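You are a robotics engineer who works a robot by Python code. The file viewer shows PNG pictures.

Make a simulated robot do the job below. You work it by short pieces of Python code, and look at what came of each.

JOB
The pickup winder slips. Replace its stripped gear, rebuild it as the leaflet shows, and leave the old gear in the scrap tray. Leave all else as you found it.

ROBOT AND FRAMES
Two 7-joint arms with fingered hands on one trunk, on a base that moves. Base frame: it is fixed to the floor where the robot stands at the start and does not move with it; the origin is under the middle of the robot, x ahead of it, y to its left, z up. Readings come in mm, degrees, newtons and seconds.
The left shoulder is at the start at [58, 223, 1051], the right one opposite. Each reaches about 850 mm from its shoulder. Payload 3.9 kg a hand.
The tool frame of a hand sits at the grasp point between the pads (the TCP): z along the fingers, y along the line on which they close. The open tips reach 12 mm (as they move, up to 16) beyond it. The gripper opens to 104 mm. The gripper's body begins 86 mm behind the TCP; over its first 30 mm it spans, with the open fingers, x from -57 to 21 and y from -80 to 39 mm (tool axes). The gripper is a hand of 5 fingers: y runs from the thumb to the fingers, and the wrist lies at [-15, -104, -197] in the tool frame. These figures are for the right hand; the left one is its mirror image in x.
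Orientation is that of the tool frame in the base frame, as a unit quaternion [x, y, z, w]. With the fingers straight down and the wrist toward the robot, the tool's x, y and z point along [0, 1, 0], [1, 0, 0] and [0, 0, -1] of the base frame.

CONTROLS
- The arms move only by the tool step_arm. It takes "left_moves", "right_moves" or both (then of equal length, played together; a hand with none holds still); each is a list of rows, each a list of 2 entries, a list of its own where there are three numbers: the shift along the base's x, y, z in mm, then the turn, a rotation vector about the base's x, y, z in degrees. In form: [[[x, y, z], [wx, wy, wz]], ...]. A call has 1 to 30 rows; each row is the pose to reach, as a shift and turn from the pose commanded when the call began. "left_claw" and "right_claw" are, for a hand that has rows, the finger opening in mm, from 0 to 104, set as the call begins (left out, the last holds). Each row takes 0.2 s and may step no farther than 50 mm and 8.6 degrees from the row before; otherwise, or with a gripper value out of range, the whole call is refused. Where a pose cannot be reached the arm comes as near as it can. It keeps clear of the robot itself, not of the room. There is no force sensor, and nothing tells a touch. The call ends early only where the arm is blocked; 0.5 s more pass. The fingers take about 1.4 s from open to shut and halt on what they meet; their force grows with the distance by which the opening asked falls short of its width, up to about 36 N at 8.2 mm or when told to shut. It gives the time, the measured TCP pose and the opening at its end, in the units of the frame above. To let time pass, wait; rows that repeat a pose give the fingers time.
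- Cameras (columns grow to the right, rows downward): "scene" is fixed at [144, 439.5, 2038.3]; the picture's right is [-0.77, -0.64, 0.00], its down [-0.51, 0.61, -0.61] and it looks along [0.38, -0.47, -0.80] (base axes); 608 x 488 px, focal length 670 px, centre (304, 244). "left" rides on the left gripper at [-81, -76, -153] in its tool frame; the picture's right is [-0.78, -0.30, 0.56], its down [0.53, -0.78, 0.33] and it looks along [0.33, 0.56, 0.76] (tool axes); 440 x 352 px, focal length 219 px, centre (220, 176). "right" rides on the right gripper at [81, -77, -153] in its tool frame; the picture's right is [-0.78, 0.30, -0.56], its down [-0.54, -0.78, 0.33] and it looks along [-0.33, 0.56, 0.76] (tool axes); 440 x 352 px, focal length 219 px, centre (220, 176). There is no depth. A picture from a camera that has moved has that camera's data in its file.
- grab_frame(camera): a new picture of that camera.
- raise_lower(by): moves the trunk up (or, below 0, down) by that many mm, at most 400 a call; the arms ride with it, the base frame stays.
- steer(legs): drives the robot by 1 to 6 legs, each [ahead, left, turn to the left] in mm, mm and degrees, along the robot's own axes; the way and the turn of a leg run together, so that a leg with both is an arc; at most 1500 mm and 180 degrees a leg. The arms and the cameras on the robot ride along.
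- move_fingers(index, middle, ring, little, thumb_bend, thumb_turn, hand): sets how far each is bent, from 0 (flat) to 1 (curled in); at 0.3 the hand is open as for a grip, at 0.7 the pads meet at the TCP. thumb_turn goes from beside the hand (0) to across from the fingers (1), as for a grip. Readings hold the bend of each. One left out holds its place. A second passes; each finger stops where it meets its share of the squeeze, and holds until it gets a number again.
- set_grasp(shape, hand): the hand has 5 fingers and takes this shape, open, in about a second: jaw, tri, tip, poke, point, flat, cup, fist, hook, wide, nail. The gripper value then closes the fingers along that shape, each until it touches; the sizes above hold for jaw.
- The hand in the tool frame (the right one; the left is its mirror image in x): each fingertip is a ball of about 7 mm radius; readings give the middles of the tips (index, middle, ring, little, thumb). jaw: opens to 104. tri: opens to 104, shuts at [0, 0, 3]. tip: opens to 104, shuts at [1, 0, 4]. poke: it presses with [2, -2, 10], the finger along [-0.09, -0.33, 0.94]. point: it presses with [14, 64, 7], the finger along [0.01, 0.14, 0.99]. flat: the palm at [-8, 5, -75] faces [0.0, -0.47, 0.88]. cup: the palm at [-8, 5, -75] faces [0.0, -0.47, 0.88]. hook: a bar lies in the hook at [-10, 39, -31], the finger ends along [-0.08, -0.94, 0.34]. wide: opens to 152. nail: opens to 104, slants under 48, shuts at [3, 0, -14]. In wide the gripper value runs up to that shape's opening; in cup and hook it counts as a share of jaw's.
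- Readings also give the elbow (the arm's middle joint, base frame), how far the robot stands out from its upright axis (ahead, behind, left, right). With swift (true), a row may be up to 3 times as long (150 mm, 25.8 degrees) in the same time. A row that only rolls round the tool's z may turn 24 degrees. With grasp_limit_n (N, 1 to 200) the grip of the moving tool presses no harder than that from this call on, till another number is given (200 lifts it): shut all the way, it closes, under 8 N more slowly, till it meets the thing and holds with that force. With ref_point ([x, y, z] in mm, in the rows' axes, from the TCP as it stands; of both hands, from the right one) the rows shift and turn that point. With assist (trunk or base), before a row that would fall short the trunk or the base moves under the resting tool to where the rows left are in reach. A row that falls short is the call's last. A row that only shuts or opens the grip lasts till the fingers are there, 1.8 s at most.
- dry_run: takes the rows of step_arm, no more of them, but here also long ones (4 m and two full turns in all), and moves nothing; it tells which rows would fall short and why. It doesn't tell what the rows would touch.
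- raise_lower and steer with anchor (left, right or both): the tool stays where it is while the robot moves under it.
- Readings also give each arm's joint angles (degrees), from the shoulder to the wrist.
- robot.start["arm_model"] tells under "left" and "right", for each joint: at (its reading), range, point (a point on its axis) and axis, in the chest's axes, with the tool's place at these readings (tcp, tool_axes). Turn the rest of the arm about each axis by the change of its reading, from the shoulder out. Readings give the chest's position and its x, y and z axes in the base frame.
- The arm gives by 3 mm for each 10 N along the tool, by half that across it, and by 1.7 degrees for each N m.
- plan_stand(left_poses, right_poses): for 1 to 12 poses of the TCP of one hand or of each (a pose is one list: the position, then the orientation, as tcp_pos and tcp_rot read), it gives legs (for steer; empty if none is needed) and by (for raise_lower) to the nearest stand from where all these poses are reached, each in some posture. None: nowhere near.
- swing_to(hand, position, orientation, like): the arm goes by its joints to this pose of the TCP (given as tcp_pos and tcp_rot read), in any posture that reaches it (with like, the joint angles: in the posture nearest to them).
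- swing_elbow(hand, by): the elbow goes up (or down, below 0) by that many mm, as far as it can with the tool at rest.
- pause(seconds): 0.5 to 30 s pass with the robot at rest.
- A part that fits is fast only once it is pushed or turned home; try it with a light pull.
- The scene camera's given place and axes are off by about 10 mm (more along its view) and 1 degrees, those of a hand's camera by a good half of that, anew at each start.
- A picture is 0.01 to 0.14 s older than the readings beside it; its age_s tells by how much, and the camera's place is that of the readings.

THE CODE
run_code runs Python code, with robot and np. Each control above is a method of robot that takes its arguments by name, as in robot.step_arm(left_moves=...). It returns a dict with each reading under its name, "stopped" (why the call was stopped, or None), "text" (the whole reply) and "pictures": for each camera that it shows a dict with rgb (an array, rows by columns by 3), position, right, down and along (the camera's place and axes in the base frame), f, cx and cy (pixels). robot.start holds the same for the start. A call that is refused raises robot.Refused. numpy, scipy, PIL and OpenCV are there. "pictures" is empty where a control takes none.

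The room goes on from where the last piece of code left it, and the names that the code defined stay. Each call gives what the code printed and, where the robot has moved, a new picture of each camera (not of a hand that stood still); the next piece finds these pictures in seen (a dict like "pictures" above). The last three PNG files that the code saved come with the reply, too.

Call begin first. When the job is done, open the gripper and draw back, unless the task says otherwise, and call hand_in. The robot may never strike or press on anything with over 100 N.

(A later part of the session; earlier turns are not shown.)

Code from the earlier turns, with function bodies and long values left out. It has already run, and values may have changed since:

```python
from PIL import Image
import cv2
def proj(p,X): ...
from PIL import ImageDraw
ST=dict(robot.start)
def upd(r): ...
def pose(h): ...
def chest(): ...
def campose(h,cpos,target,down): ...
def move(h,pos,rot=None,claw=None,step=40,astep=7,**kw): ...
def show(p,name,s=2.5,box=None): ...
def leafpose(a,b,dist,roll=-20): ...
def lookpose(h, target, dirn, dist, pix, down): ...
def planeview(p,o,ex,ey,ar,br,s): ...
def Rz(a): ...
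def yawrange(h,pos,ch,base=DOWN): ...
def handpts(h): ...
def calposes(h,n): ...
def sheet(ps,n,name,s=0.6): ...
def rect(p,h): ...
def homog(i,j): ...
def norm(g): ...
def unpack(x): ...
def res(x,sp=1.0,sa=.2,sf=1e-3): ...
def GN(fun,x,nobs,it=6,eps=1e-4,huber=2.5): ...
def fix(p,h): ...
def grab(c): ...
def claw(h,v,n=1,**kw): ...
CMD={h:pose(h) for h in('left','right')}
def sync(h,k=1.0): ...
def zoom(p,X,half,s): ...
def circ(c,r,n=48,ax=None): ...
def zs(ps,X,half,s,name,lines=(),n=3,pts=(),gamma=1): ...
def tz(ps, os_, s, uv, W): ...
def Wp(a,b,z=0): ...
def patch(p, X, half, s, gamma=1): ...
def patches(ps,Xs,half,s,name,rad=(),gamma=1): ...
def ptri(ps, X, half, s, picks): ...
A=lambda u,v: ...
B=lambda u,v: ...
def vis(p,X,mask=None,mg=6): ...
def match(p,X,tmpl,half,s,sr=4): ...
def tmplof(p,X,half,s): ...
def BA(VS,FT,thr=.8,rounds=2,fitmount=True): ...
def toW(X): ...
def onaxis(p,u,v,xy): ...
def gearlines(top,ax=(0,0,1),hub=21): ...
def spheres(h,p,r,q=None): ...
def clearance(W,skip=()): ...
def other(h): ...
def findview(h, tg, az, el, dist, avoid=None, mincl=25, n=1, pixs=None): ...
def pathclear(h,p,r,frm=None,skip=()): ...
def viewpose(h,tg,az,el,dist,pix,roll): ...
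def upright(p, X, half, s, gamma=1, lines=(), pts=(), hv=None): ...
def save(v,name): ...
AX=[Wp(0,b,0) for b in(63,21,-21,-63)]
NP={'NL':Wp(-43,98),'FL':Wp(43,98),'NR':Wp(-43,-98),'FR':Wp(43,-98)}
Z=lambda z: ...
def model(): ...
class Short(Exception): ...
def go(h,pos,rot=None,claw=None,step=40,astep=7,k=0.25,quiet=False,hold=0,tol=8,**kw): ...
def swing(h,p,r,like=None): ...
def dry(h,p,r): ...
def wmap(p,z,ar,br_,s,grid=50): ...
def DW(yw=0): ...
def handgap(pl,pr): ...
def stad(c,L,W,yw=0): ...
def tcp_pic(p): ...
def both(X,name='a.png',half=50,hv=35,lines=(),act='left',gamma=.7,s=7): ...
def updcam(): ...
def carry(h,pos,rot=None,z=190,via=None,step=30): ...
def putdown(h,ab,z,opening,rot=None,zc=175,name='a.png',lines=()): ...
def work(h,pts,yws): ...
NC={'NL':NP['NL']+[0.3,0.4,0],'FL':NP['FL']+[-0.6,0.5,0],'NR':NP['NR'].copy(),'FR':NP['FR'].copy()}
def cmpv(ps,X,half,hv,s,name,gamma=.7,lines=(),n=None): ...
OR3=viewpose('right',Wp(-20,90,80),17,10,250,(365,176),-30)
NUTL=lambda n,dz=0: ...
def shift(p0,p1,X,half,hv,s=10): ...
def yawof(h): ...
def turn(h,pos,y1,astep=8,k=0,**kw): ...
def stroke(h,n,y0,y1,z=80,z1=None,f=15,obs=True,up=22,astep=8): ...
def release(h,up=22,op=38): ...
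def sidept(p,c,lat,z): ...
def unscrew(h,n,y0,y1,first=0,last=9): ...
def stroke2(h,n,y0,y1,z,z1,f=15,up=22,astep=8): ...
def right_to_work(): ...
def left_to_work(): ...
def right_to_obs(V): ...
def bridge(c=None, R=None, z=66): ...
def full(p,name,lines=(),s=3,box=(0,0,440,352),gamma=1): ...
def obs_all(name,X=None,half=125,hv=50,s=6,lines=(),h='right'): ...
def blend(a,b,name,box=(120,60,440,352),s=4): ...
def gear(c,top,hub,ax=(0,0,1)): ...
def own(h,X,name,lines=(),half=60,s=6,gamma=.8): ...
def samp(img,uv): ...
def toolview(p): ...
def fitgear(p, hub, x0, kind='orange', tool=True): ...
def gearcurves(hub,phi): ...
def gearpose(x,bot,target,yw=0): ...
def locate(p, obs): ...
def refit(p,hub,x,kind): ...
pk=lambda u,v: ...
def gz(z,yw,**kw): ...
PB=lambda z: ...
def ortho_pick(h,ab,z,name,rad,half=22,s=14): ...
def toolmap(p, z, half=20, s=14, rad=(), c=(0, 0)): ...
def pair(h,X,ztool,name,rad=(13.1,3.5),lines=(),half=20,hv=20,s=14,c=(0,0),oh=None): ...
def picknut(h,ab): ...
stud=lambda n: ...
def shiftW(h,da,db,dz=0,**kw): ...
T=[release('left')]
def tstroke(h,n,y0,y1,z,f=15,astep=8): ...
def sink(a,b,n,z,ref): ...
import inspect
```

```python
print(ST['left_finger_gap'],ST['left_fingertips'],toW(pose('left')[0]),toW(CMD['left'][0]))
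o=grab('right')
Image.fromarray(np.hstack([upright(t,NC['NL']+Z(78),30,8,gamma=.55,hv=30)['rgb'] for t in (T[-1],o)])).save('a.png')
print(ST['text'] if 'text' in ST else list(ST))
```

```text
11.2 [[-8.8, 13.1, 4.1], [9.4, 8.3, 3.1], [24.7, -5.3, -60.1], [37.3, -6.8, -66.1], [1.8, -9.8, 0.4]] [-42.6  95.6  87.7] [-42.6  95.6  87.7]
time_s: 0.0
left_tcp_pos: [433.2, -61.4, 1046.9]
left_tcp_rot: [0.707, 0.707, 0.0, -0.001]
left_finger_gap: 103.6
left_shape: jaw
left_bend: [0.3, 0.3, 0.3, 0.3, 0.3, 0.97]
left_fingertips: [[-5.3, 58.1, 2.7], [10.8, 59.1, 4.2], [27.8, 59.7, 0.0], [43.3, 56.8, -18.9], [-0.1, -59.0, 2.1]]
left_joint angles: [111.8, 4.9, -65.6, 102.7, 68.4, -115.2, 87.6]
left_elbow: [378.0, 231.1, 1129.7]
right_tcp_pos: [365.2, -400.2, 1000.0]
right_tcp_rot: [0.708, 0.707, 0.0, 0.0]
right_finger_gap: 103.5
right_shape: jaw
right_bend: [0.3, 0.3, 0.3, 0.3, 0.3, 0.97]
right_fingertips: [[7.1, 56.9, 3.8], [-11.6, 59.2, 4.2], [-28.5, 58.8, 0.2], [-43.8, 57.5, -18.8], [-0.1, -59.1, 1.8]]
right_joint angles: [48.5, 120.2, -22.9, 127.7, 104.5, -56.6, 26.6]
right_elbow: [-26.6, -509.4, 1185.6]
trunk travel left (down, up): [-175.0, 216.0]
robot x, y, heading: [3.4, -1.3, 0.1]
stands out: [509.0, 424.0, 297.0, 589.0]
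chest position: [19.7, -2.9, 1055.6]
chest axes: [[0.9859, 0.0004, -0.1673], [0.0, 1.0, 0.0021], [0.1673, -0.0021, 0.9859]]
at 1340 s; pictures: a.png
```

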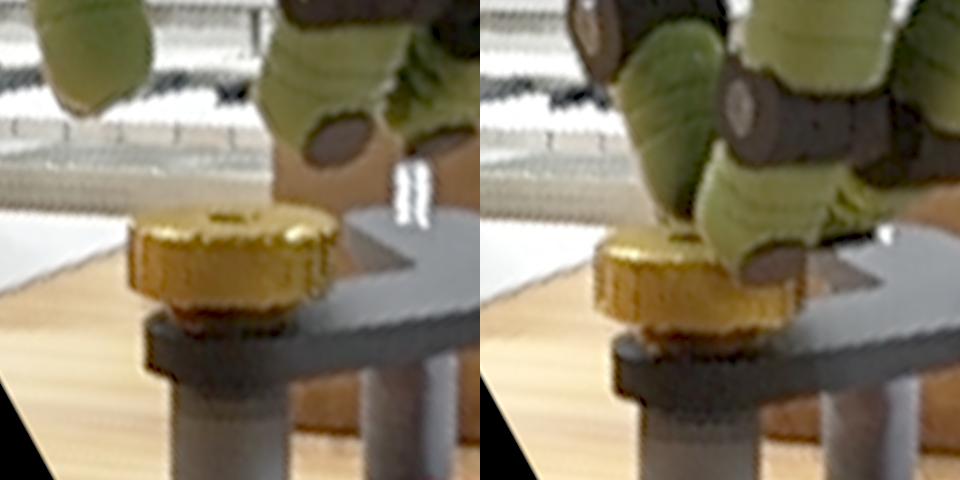

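```python
claw('left',38,2)
go('left',NC['NL']+Z(102),DW(-120),step=8,k=0,quiet=True)
T.append(grab('right'))
print(sink(T[0],T[-1],'NL',79,NC['NL']+Z(52)), sink(T[-2],T[-1],'NL',79,NC['NL']+Z(52)))
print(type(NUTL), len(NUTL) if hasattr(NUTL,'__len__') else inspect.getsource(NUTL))
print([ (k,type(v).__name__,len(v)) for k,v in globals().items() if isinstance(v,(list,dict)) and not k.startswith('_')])
Image.fromarray(np.hstack([upright(t,NC['NL']+Z(72),20,10,gamma=.55,hv=20)['rgb'] for t in (T[-3],T[-2],T[-1])])).save('a.png')
```

```text
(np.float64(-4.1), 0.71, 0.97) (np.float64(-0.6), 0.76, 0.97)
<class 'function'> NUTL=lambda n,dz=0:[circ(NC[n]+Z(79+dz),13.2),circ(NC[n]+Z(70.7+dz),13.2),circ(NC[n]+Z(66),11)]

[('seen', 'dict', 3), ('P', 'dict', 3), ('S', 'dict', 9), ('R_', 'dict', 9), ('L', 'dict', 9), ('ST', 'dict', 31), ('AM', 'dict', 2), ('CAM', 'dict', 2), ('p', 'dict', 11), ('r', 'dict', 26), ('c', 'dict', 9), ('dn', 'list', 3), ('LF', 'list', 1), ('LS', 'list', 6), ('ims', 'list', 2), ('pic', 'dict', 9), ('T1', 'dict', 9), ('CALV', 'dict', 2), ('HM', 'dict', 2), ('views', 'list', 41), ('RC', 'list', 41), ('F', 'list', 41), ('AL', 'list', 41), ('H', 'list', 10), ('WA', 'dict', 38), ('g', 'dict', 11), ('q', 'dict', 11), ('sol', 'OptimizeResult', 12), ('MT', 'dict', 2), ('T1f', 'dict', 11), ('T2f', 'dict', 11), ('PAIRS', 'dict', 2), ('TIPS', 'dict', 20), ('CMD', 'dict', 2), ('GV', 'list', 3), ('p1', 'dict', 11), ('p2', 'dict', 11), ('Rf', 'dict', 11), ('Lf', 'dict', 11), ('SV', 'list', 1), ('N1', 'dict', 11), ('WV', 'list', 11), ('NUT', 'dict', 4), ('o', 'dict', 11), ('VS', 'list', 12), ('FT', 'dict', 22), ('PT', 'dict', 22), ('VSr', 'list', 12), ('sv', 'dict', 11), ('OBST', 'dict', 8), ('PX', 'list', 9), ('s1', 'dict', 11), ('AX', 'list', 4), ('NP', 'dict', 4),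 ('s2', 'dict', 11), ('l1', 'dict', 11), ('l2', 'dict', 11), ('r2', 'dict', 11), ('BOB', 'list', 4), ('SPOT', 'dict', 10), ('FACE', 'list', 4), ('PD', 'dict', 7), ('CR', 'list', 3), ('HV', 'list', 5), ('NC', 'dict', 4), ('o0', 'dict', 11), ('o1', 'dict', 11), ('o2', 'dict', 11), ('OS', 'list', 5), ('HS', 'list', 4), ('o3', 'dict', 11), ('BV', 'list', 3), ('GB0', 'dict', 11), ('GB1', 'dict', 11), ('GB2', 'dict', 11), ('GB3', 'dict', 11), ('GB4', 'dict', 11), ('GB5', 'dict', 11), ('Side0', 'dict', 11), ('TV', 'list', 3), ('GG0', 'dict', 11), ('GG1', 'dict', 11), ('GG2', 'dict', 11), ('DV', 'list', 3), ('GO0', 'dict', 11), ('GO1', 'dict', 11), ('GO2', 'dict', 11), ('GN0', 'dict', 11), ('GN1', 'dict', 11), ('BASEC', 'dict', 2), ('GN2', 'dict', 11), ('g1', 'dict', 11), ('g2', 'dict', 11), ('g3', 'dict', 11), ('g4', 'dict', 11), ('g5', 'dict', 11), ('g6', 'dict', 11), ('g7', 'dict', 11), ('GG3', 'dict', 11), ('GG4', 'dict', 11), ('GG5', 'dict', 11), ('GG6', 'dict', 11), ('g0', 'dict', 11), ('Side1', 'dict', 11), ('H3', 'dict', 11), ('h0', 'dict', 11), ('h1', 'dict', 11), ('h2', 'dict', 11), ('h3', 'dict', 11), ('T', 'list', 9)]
at 1342 s; pictures: scene, left, a.png
```

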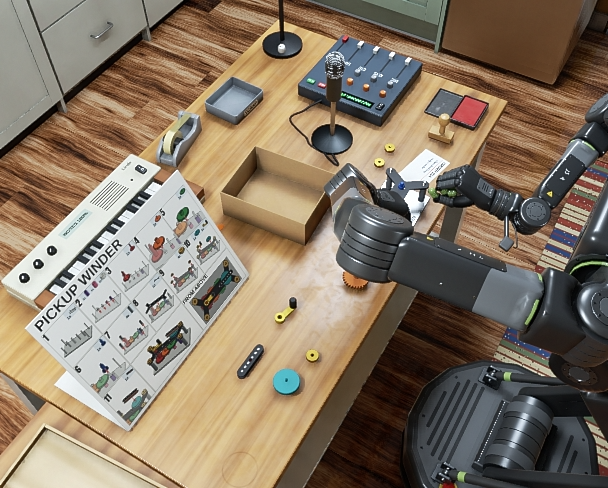

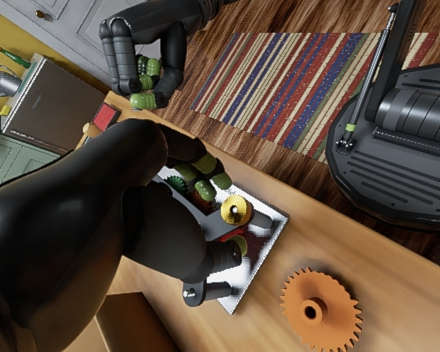

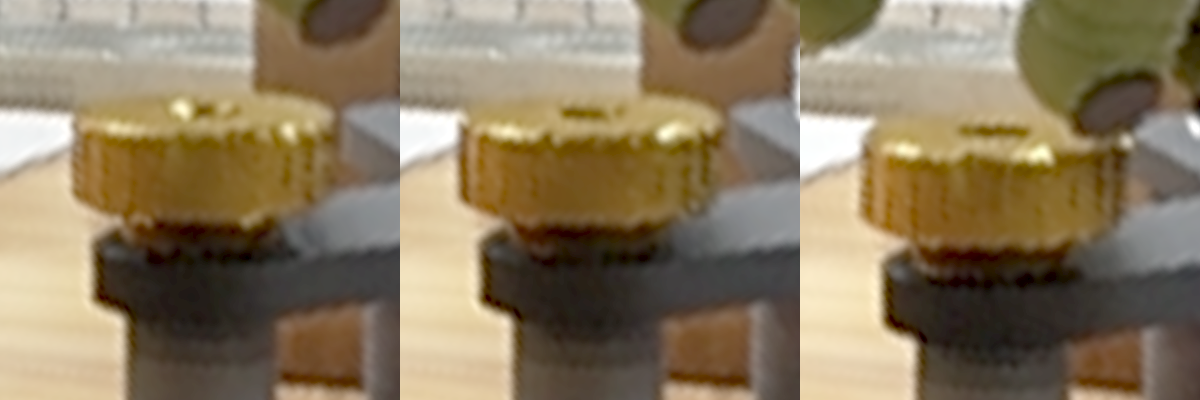

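```python
print(toW(pose('left')[0]),toW(CMD['left'][0]))
sync('left');go('left',NC['NL']+Z(104),DW(-120),step=8,quiet=False)
print(toW(pose('right')[0]),toW(CMD['right'][0]),toW(OR3[0]))
T.append(grab('right'))
print(sink(T[-3],T[-1],'NL',79,NC['NL']+Z(52)))
a=Image.fromarray(T[-3]['rgb']).resize((880,704),Image.LANCZOS);b=Image.fromarray(T[-1]['rgb']).resize((880,704),Image.LANCZOS)
Image.fromarray(np.hstack([np.array(a),np.array(b)])).save('a.png')
for t in T[-5:]: print(np.round(toW(t['position']),1))
```

```text
[-42.6 101.5  95.1] [-42.6  98.3 102. ]
left W [-43.   97.2 102.7] err [-0.2 -1.2 -1.3] ang [ 0.   0.2 -0.3] gap 38.4 q [ 102   13 -128   81  -26   48   90]
[-73.4 -39.9 116.2] [-74.2 -38.4 117.2] [-74.  -37.8 117.2]
(np.float64(-0.4), 0.86, 0.97)
[-251.9   18.7  115.8]
[-252.    18.8  116.1]
[-252.9   19.7  116.1]
[-251.9   18.7  115.7]
[-251.6   18.7  115.7]
at 1343 s; pictures: scene, left, a.png
```

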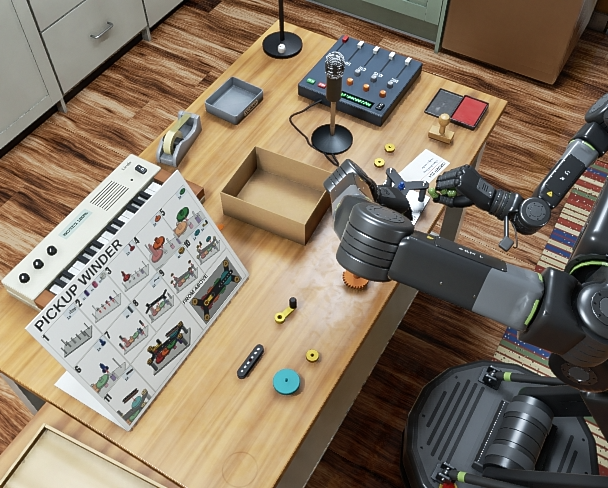

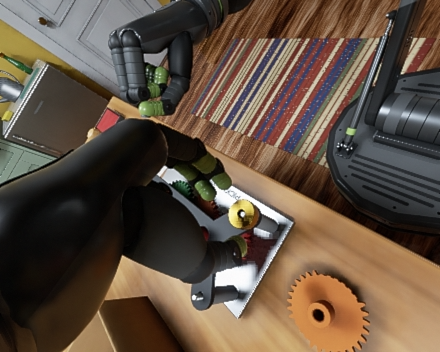

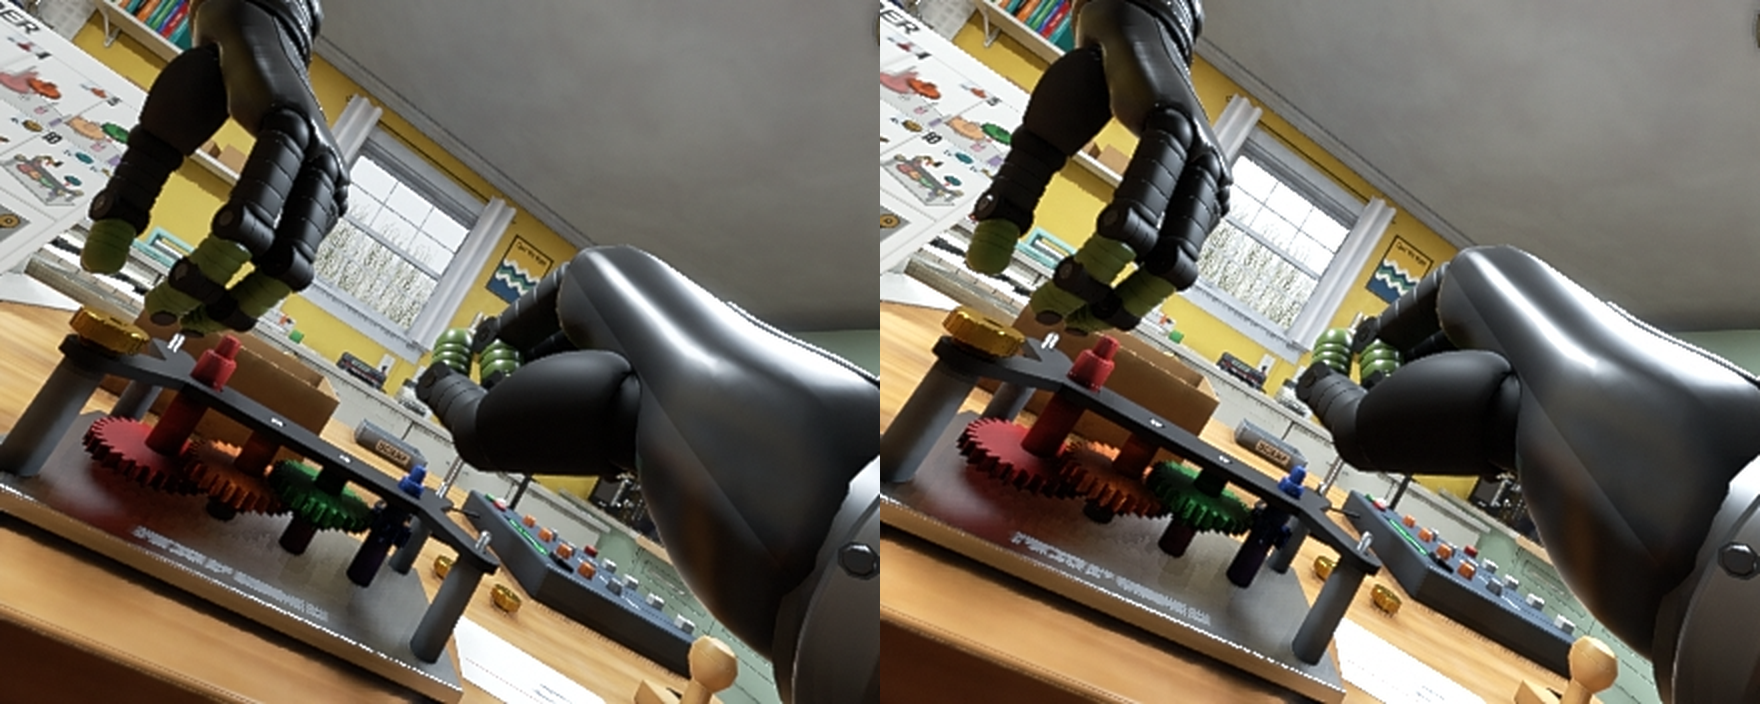

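```python
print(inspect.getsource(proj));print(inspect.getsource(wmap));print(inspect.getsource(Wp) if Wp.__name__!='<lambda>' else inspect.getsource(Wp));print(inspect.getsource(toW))
def track(p0,p1,X,w=7,srch=9,up=6):
    u=np.array(proj(p0,X)).ravel()[:2]
    def cut(p,hw):
        M=np.array([[1/up,0,u[0]-hw-0.5],[0,1/up,u[1]-hw-0.5]])
        return cv2.warpAffine(p['rgb'],M,(2*hw*up,2*hw*up),flags=cv2.INTER_CUBIC|cv2.WARP_INVERSE_MAP,borderMode=cv2.BORDER_REPLICATE).astype(np.float32)
    c=cv2.matchTemplate(cut(p1,w+srch),cut(p0,w),cv2.TM_CCOEFF_NORMED);i,j=np.unravel_index(c.argmax(),c.shape)
    return u,np.array([j/up-srch,i/up-srch]),c.max()
pts={'NLpost':NC['NL']+Z(62),'FL':NC['FL']+Z(72),'NR':NC['NR']+Z(70),'FR':NC['FR']+Z(72),'red':AX[0]+Z(85),'blue':AX[3]+Z(77),'ax1':AX[1]+Z(66),'ax2':AX[2]+Z(66),'NRb':NC['NR']+Z(14),'bg_nut':Wp(100,-160,8),'bg_mix':Wp(300,-400,40)}
TR={}
for k,X in pts.items():
    TR[k]=track(T[-3],T[-1],X);print(k,np.round(toW(X),1),TR[k])
```

```text
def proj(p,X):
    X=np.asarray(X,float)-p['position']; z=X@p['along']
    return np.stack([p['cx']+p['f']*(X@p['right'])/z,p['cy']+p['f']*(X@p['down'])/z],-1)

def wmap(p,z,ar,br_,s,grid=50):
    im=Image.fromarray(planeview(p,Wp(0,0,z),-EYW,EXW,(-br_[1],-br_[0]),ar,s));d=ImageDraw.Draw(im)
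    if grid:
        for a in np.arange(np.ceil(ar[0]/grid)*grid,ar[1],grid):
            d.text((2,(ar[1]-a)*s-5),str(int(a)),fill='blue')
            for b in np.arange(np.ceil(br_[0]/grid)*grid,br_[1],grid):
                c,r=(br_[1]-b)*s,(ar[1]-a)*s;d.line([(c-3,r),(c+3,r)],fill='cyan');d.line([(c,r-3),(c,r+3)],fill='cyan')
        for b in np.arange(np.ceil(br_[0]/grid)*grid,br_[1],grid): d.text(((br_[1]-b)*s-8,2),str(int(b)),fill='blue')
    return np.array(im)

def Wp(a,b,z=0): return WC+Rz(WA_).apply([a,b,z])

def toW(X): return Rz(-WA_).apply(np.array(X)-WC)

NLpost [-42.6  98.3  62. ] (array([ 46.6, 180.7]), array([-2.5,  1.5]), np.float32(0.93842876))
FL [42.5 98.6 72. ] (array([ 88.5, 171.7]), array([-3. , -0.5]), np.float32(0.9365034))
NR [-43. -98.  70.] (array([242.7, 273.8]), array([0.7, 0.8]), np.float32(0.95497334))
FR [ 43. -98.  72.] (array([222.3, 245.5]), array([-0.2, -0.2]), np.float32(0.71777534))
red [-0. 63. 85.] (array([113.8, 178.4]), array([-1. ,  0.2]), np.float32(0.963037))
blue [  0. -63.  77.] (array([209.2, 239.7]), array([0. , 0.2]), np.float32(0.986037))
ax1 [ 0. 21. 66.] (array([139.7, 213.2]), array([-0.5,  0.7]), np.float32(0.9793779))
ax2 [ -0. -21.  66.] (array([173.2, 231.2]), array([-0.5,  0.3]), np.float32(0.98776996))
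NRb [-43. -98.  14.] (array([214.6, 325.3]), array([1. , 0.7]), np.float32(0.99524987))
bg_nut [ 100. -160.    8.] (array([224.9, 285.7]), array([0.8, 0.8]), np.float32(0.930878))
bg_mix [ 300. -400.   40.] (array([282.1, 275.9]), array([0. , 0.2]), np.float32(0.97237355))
at 1343 s; pictures: none, as the robot has not moved
```

```python
turn('left',NC['NL']+Z(140),0,astep=8.3,k=.25)
UV=[]
for w in [(0,110,135),(-10,90,140),(10,130,130)]:
    go('left',Wp(*w),DW(0),step=20,quiet=True);UV.append(grab('left'))
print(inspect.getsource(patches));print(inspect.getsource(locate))
Image.fromarray(np.hstack([np.array(Image.fromarray(u['rgb']).resize((660,528),Image.LANCZOS)) for u in UV])).save('a.png')
```

```text
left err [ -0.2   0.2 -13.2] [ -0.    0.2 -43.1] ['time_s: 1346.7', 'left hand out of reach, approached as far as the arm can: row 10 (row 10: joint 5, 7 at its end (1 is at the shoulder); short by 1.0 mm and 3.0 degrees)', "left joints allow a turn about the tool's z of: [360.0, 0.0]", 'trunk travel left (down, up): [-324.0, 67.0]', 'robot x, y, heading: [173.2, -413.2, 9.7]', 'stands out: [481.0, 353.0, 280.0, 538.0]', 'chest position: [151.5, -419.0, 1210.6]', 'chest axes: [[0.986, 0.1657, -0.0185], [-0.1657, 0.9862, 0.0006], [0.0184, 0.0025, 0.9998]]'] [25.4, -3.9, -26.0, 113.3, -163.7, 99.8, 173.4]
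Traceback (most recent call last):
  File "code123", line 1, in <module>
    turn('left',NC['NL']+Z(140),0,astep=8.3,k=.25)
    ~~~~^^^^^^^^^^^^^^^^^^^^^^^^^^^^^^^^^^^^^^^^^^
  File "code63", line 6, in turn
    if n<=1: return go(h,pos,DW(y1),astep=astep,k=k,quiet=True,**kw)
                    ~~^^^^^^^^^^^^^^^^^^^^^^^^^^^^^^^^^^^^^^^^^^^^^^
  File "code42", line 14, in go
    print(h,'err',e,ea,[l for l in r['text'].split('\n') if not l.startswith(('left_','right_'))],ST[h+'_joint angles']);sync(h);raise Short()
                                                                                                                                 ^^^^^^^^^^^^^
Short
at 1347 s; pictures: scene, left
```

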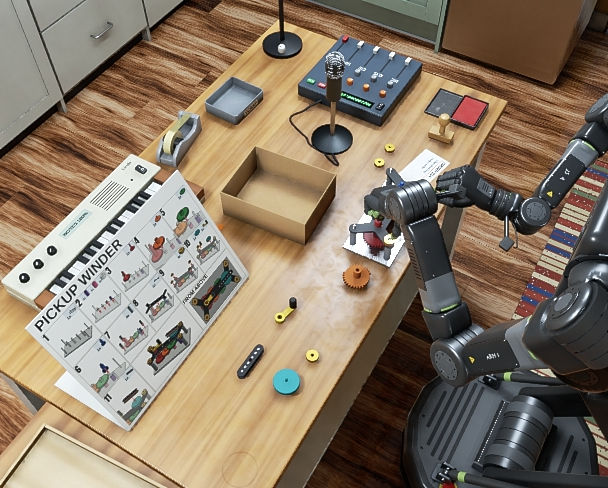

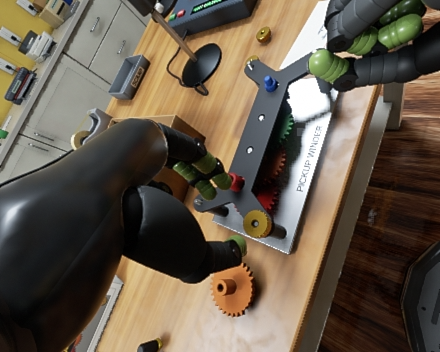

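```python
print(ST['left_elbow'],toW(pose('left')[0]),yawof('left'))
print([(j['range']) for j in robot.start['arm_model']['left']['joints']] if 'joints' in robot.start['arm_model']['left'] else robot.start['arm_model']['left'])
```

```text
[307.9, -196.9, 921.2] [-42.8  98.6 126.8] -43.075387116899456
{'at': [111.79, 4.85, -65.6, 102.68, 68.43, -115.17, 87.59], 'range': [[-66.0, 170.0], [-23.0, 147.0], [-147.0, 147.0], [2.0, 144.0], [-164.0, 164.0], [-115.0, 115.0], [-172.0, 172.0]], 'point': [[39.2, 155.7, 0.2], [39.2, 225.2, 0.1], [130.1, 233.6, 36.5], [340.6, 235.0, 129.7], [330.8, 145.2, 169.9], [272.6, -40.5, 236.2], [312.5, -40.6, 198.5]], 'axis': [[-0.0003, -1.0, 0.0021], [-0.3719, 0.002, 0.9283], [-0.925, -0.085, -0.3704], [0.3709, -0.4134, -0.8316], [0.2835, 0.9031, -0.3225], [-0.6861, -0.044, -0.7262], [-0.727, 0.0024, 0.6867]], 'slides': [False, False, False, False, False, False, False], 'tcp': [408.5, -56.1, 59.3], 'tool_axes': [[0.0004, 1.0, -0.0031], [0.9859, 0.0001, 0.1674], [0.1674, -0.0031, -0.9859]]}
at 1347 s; pictures: none, as the robot has not moved
```

```python
r=upd(robot.swing_elbow(hand='left',by=250));print(r['stopped'],ST['left_joint angles'],ST['left_elbow'],toW(pose('left')[0]),yawof('left'))
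sync('left')
print(dry('left',Wp(0,110,135),DW(0)))
```

```text
None [25.4, -3.8, -26.1, 113.2, -163.6, 99.8, 173.1] [307.9, -196.9, 921.2] [-42.7  99.  126. ] -43.075387116899456
left hand would fall short: row 1, 2, 3, 4, 5, 6, 7 (row 1: joint 5, 7 at its end (1 is at the shoulder); short by 5.0 mm and 6.0 degrees; another posture of the arm reaches the last pose; with assist the robot looks for a place from which the rows are in reach)
False
at 1347 s; pictures: scene
```

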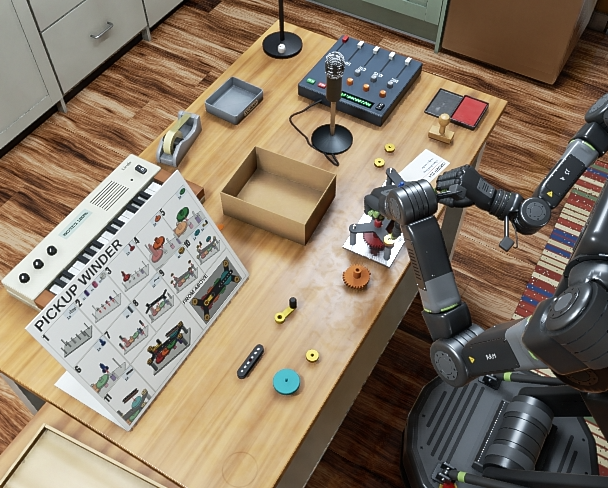

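```python
p=Wp(-40,130,160)
print(dry('left',p,DW(-110)))
go('left',p,DW(-110),step=15,astep=6)
print(ST['left_elbow'])
r=upd(robot.swing_elbow(hand='left',by=300));print(r['stopped'],ST['left_joint angles'],ST['left_elbow'],toW(pose('left')[0]),yawof('left'))
```

```text
True
left W [-39.9 129.3 159.4] err [ 0.2 -0.7 -0.6] ang [-0.1  0.2 -0.4] gap 38.4 q [  52   15  -39   90 -101  100  127]
[394.1, -78.2, 1018.2]
None [113.7, 18.5, -134.8, 89.9, -16.8, 43.0, 93.2] [432.5, -52.0, 1317.9] [-39.8 129.6 159.4] -110.09060475423095
at 1353 s; pictures: scene, left
```

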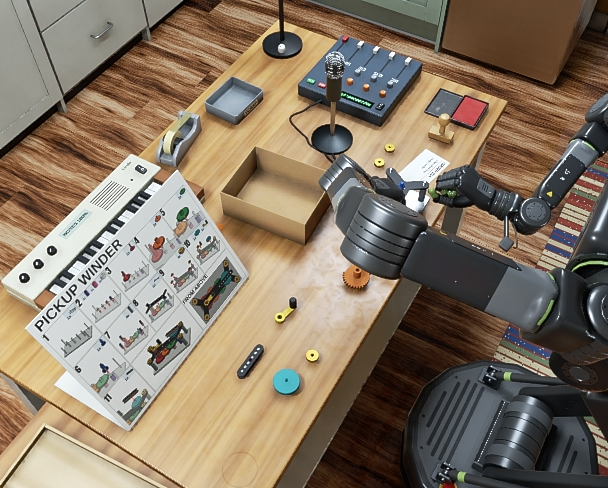

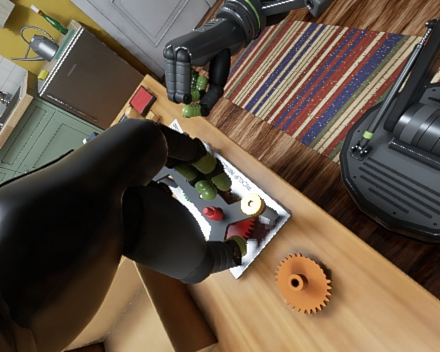

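```python
turn('left',NC['NL']+Z(135),-120,k=.25)
turn('left',NC['NL']+Z(135),60,astep=8.3,k=.25);print(ST['left_joint angles'],ST['left_elbow'])
UV=[]
for w in [(0,110,135),(-10,90,140),(10,130,130)]:
    assert dry('left',Wp(*w),DW(0))
    go('left',Wp(*w),DW(0),step=20);UV.append(grab('left'))
Image.fromarray(np.hstack([np.array(Image.fromarray(u['rgb']).resize((660,528),Image.LANCZOS)) for u in UV])).save('a.png')
```

```text
left err [1.1 1.6 0.4] [  -0.3   -0.1 -103.2] ['time_s: 1357.8', 'left hand out of reach, approached as far as the arm can: row 10 (row 10: joint 5, 7 at its end (1 is at the shoulder); short by 1.0 mm and 5.0 degrees)', "left joints allow a turn about the tool's z of: [360.0, 0.0]", 'trunk travel left (down, up): [-324.0, 67.0]', 'robot x, y, heading: [173.2, -413.2, 9.7]', 'stands out: [482.0, 352.0, 281.0, 538.0]', 'chest position: [151.6, -418.7, 1210.4]', 'chest axes: [[0.986, 0.1657, -0.0183], [-0.1657, 0.9862, 0.0005], [0.0181, 0.0025, 0.9998]]'] [26.0, -4.7, -25.2, 113.6, -163.8, 101.1, 173.0]
Traceback (most recent call last):
  File "code127", line 2, in <module>
    turn('left',NC['NL']+Z(135),60,astep=8.3,k=.25);print(ST['left_joint angles'],ST['left_elbow'])
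    ~~~~^^^^^^^^^^^^^^^^^^^^^^^^^^^^^^^^^^^^^^^^^^^
  File "code63", line 15, in turn
    print(h,'err',e,ea,[l for l in r['text'].split('\n') if not l.startswith(('left_','right_'))],ST[h+'_joint angles']);sync(h);raise Short()
                                                                                                                                 ^^^^^^^^^^^^^
Short
at 1358 s; pictures: scene, left
```

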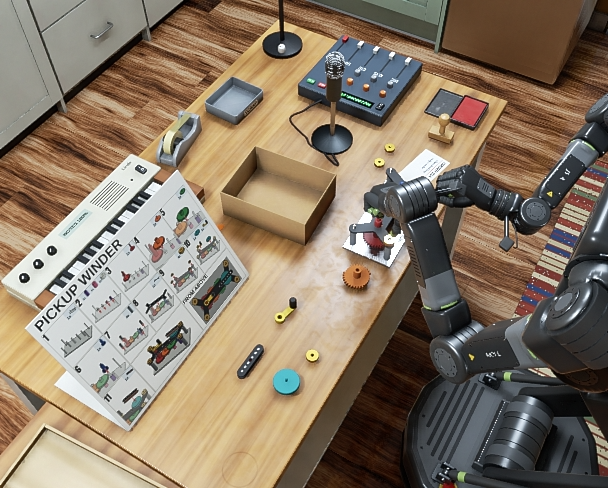

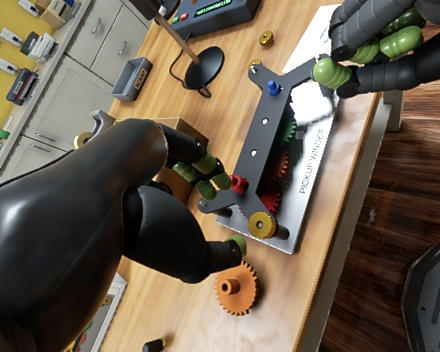

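```python
p=Wp(-40,130,160)
go('left',p,DW(-110),step=15,astep=6)
r=upd(robot.swing_elbow(hand='left',by=300));print(ST['left_joint angles'],ST['left_elbow'])
turn('left',NC['NL']+Z(103),-120,k=.25);print(ST['left_joint angles'],ST['left_elbow'])
def turnrows(h,pos,y1,astep=8.3):
    y0=(yawof(h)+180)%360-180;p0=CMD[h][0];r0=CMD[h][1];m=max(1,int(np.ceil(abs(y1-y0)/astep)))
    return [[((pos-p0)*i/m).tolist(),(DW(y0+(y1-y0)*i/m)*r0.inv()).as_rotvec(degrees=True).tolist()] for i in range(1,m+1)]
for z in (95,103,110,120,135):
    print(z,robot.dry_run(left_moves=turnrows('left',NC['NL']+Z(z),60))['text'].split('\n')[0][:200])
```

```text
left W [-40.9 129.6 158.7] err [-0.8 -0.5 -1.3] ang [ 0.   0.1 -0.4] gap 38.4 q [  52   16  -40   90 -100  100  127]
[114.7, 18.3, -135.5, 90.5, -15.6, 42.6, 92.6] [427.7, -54.4, 1321.8]
[102.4, 13.2, -129.5, 80.8, -23.6, 47.4, 88.6] [456.2, -78.9, 1261.8]
95 every row is in reach
103 every row is in reach
110 every row is in reach
120 every row is in reach
135 every row is in reach
at 1365 s; pictures: scene, left
```

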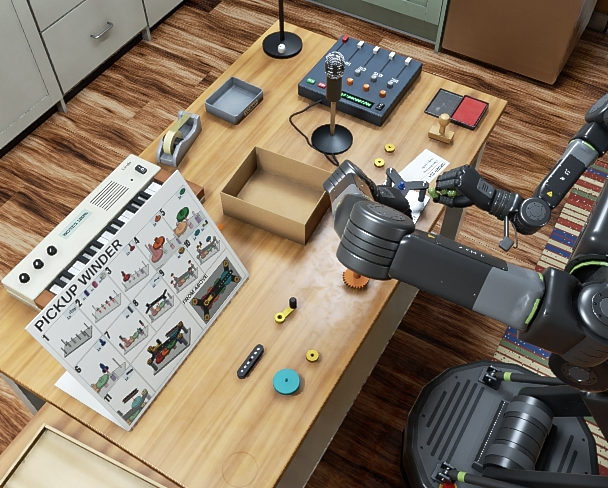

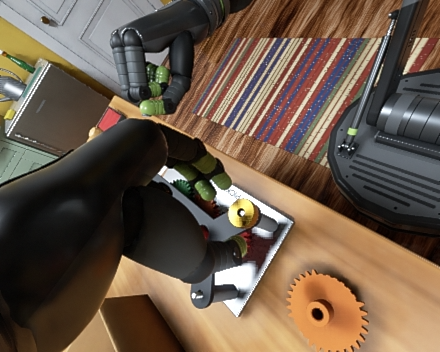

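```python
turn('left',NC['NL']+Z(103),60,astep=8.3,k=.25);print(ST['left_joint angles'],ST['left_elbow'])
go('left',NC['NL']+Z(135),DW(60),step=20)
UV=[]
for w in [(0,110,135),(-10,90,140),(10,130,130)]:
    assert dry('left',Wp(*w),DW(0))
    go('left',Wp(*w),DW(0),step=20);UV.append(grab('left'))
Image.fromarray(np.hstack([np.array(Image.fromarray(u['rgb']).resize((660,528),Image.LANCZOS)) for u in UV])).save('a.png')
```

```text
[88.5, -1.2, -107.2, 88.9, 70.4, -105.5, 151.7] [479.9, -160.2, 1191.7]
left W [-44.7  98.4 135.4] err [-2.  -0.3  0.4] ang [-0.1  0.1 -0.1] gap 38.4 q [  91    0 -104   91   73 -108  151]
left W [ -0.9 110.7 134.8] err [-1.   0.5 -0.2] ang [ 0.1 -0.1 -0. ] gap 38.4 q [  98   16 -113  107   52  -72  104]
left W [-11.6  90.1 139.2] err [-1.6 -0.2 -0.8] ang [ 0.  -0.2  0.2] gap 38.4 q [  98   13 -112  106   52  -74  105]
left W [ 11.  129.4 130.3] err [ 1.1 -0.4  0.3] ang [-0.1 -0.2  0.1] gap 38.4 q [ 100   19 -115  107   52  -70  102]
at 1376 s; pictures: scene, left, a.png
```

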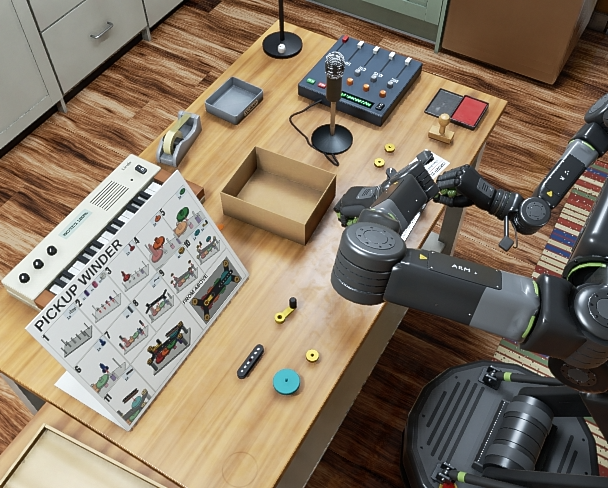

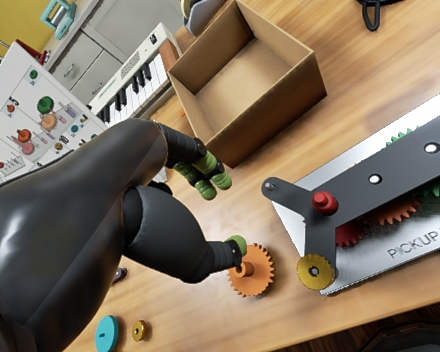

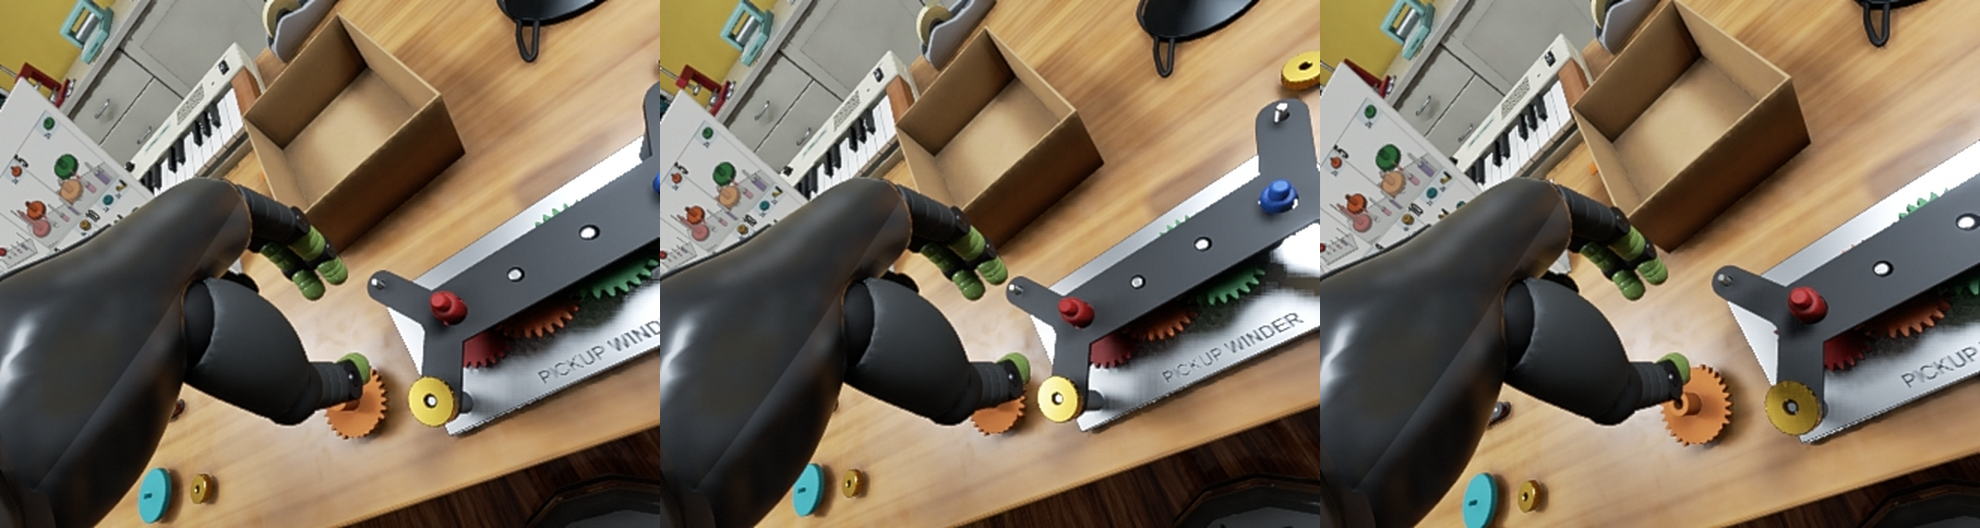

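```python
def circmap(p,X,z,r,half=16,s=12):
    w=toW(X);im=Image.fromarray(wmap(p,z,(w[0]-half,w[0]+half),(w[1]-half,w[1]+half),s,0));d=ImageDraw.Draw(im);c=half*s
    for rr in r: d.ellipse([c-rr*s,c-rr*s,c+rr*s,c+rr*s],outline='magenta')
    return np.array(im)
items=[(NC['NL'],79,[13.2,3.3]),(NC['FL'],66,[11,3.3]),(AX[1],66,[3.3]),(AX[2],66,[3.3]),(NC['FR'],66,[11,3.3])]
Image.fromarray(np.vstack([np.hstack([circmap(u,X,z,r,half=17,s=10) for X,z,r in items]) for u in UV])).save('a.png')
```

```text
at 1376 s; pictures: a.png
```

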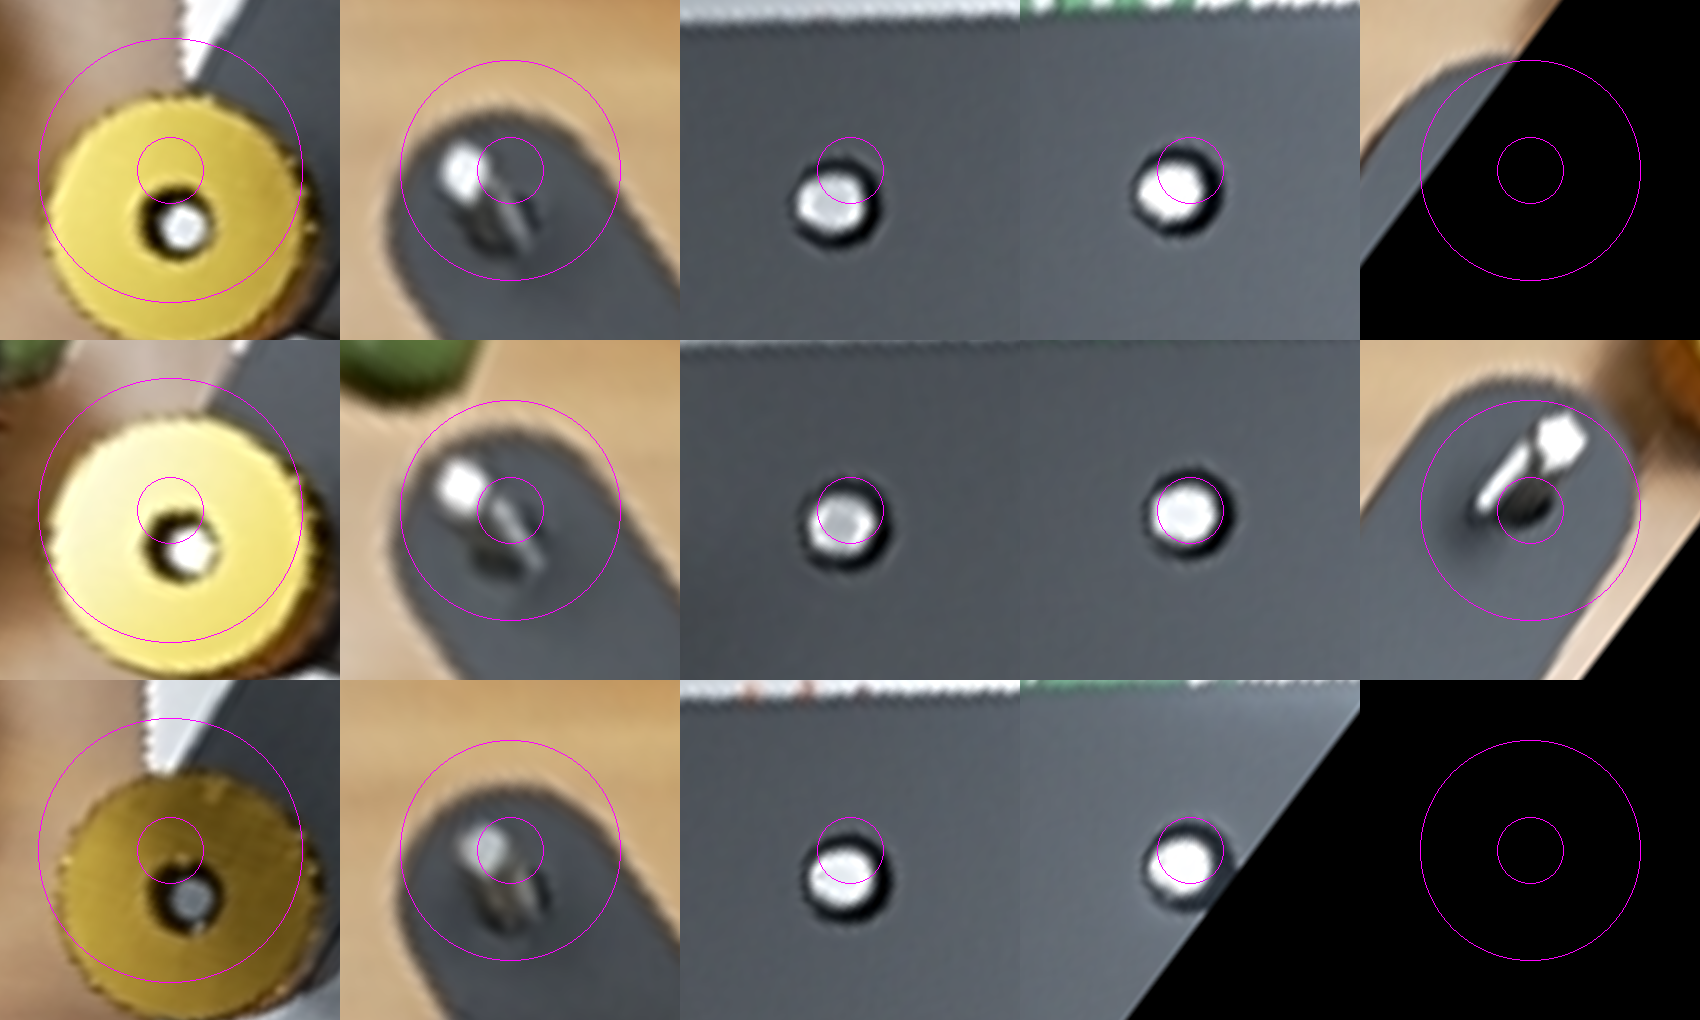

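```python
def movewinder(da,db,th):
    global AX,NC,NP,WM
    f=lambda X:Wp(*(Rz(th).apply(toW(X))+np.array([da,db,0])))
    AX[:]=[f(x) for x in AX]
    for d in (NC,NP):
        for k in d: d[k]=f(d[k]) if np.size(d[k])==3 and np.linalg.norm(d[k])>500 else d[k]
print(NP,NC)
movewinder(-1.9,0.3,1.5)
print({k:toW(v) for k,v in NC.items()},[toW(x) for x in AX])
def short(h,n,y0,y1,z,f=15,astep=5,up=22):
    c=NC[n]
    turn(h,c+Z(z+up),y0,astep=8.3,k=0.2)
    b=grab(other(h))
    go(h,c+Z(z),DW(y0),step=12,k=0,quiet=True)
    claw(h,0,1,grasp_limit_n=f)
    e0=pose(h)[0]-CMD[h][0];g0=ST[h+'_finger_gap'];t0=np.array(ST[h+'_fingertips'])[[0,1,4]]
    go(h,c+Z(z),DW(y1),astep=astep,k=0,quiet=True,tol=15)
    e=(pose(h)[1]*CMD[h][1].inv()).as_rotvec(degrees=True)[2]
    print('gap',g0,ST[h+'_finger_gap'],'yaw lag',round(e,1),e0,pose(h)[0]-CMD[h][0],t0[:,:2].ravel(),np.array(ST[h+'_fingertips'])[[0,1,4],:2].ravel())
    claw(h,38,1);go(h,c+Z(z+up),step=15,k=0,quiet=True)
    turn(h,c+Z(z+up),y0,astep=8.3,k=0.2)
    return b,grab(other(h))
def nutcmp(ps,n,name='a.png',s=12):
    Image.fromarray(np.hstack([upright({**ps[0],'rgb':t['rgb']},NC[n]+Z(72),20,s,gamma=.6,hv=16)['rgb'] for t in ps])).save(name)
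go('left',NC['NL']+Z(125),DW(0),step=20,quiet=True)
b,a=short('left','NL',0,-40,80.3)
nutcmp([b,a],'NL');print(sink(b,a,'NL',79,NC['NL']+Z(52)))
```

```text
{'NL': array([ 593.4, -353.2,  800. ]), 'FL': array([ 678.1, -338.1,  800. ]), 'NR': array([ 627.9, -546.1,  800. ]), 'FR': array([ 712.6, -531. ,  800. ])} {'NL': array([ 593.7, -352.8,  800. ]), 'FL': array([ 677.5, -337.6,  800. ]), 'NR': array([ 627.9, -546.1,  800. ]), 'FR': array([ 712.6, -531. ,  800. ])}
{'NL': array([-47.1,  97.5,   0. ]), 'FL': array([ 38., 100.,   0.]), 'NR': array([-42.3, -98.8,   0. ]), 'FR': array([ 43.7, -96.5,   0. ])} [array([-3.5, 63.3,  0. ]), array([-2.4, 21.3,  0. ]), array([ -1.4, -20.7,   0. ]), array([ -0.3, -62.7,   0. ])]
gap 19.0 17.9 yaw lag 0.3 [-1.5  0.1 -0.5] [-1.2  0.3 -0.4] [ -8.8  14.7  10.   15.5  -0.2 -17.8] [ -8.3  13.5   9.2  14.   -0.7 -17.4]
(np.float64(-0.1), 0.97, 1.0)
at 1386 s; pictures: scene, left, a.png
```

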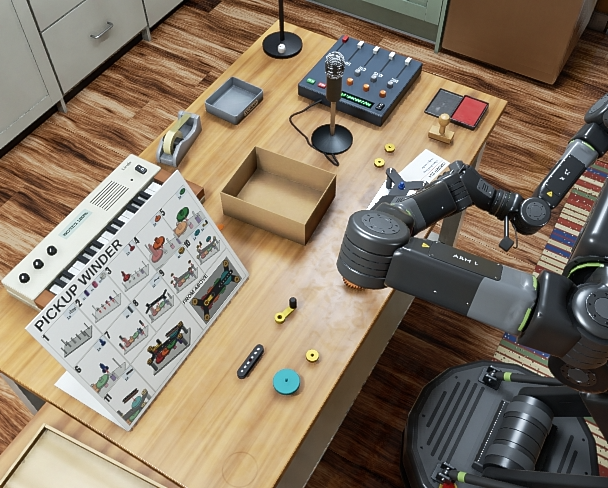

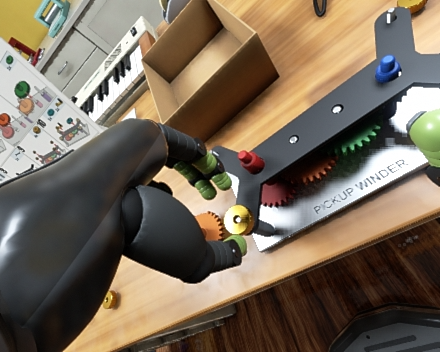

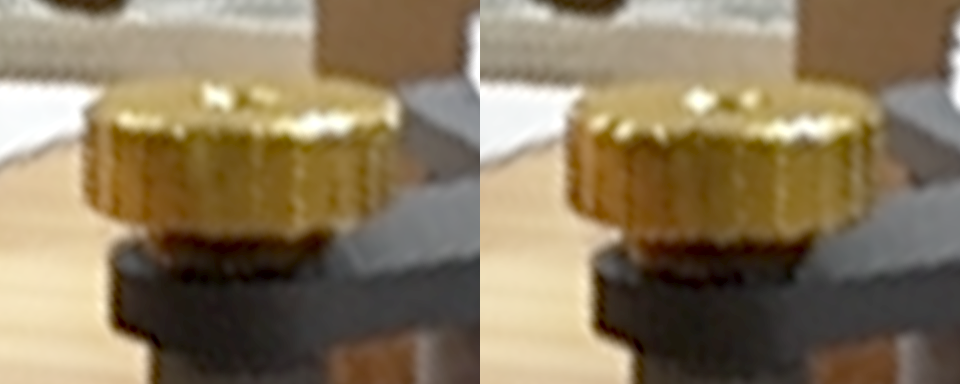

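```python
cands={k:v for k,v in globals().items() if isinstance(v,dict) and 'rgb' in v and 'position' in v}
for k in ('OS','HS','HV'):
    for i,v in enumerate(globals()[k]):
        if isinstance(v,dict) and 'rgb' in v: cands[f'{k}{i}']=v
for k,v in cands.items():
    w=toW(v['position'])
    if np.linalg.norm(w-np.array([-252,19,116]))<40: print(k,w)
```

```text
a [-251.9   18.9  115.7]
b [-251.9   18.7  115.5]
t [-251.6   18.7  115.7]
o [-252.    19.3  115.5]
o0 [-229.5   13.3  120.5]
o1 [-229.7   13.7  119. ]
o2 [-252.5   19.8  117.5]
o3 [-244.    18.8  125.6]
Side0 [-278.2   -4.4  107.2]
Side1 [-277.    -7.5  107.2]
OS0 [-252.5   19.8  117.5]
OS1 [-252.7   20.2  117.4]
OS2 [-252.6   20.3  117.5]
OS3 [-252.6   20.2  117.2]
OS4 [-252.6   20.2  117.2]
HS0 [-252.6   20.3  117.3]
HS1 [-252.4   19.1  118. ]
HS2 [-252.7   19.1  117.9]
HS3 [-252.7   18.8  117.7]
at 1386 s; pictures: none, as the robot has not moved
```

```python
old=Wp(-42.6,98.3,0)
ims=[upright(cands[k],old+Z(72),19,9,gamma=.55,hv=19)['rgb'] for k in ('o0','o1','o2','OS0')]+[upright(a,NC['NL']+Z(72),19,9,gamma=.55,hv=19)['rgb']]
Image.fromarray(np.hstack(ims)).save('a.png')
```

```text
at 1386 s; pictures: a.png
```

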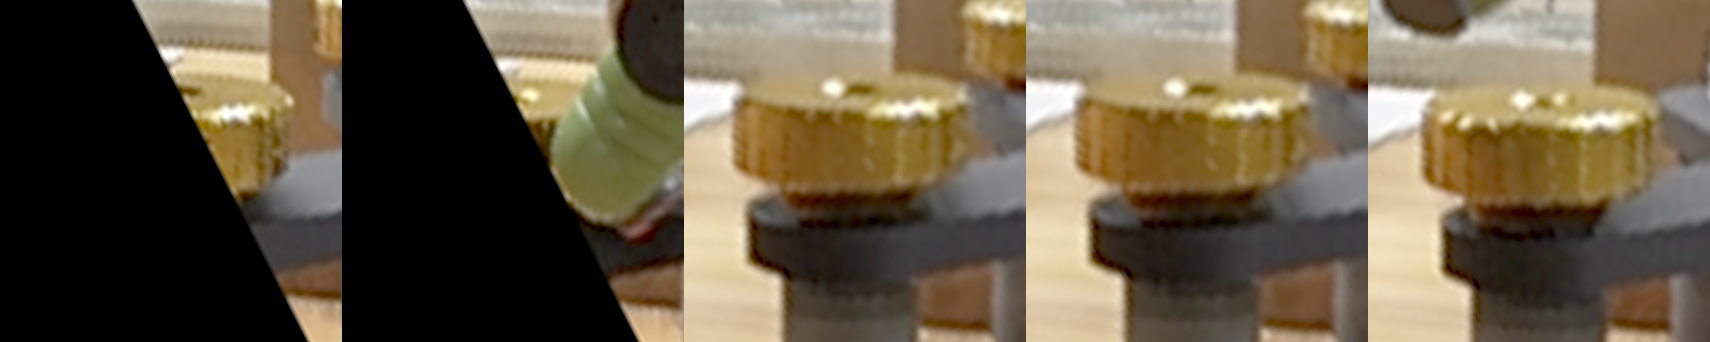

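```python
Q=[a]
for i in range(2):
    b,a=short('left','NL',0,-50,80.3);Q.append(a);print(sink(Q[0],a,'NL',79,NC['NL']+Z(52)))
nutcmp(Q,'NL')
```

```text
gap 17.7 16.2 yaw lag 0.0 [ 0.6 -0.6 -0.4] [-3.8 -3.8  0.2] [ -9.4  14.2   7.9  15.2  -0.3 -17.7] [ -9.3  10.4   8.3  15.3  -5.2 -14.6]
(np.float64(0.0), 0.99, 1.0)
gap 17.4 14.3 yaw lag 0.4 [ 1.9  1.4 -0.6] [2.2 1.3 0.3] [ -9.   13.3   9.5  14.2  -0.2 -21.2] [ -9.   15.2   8.9  12.5   6.  -16.8]
(np.float64(0.0), 0.99, 1.0)
at 1405 s; pictures: scene, a.png
```

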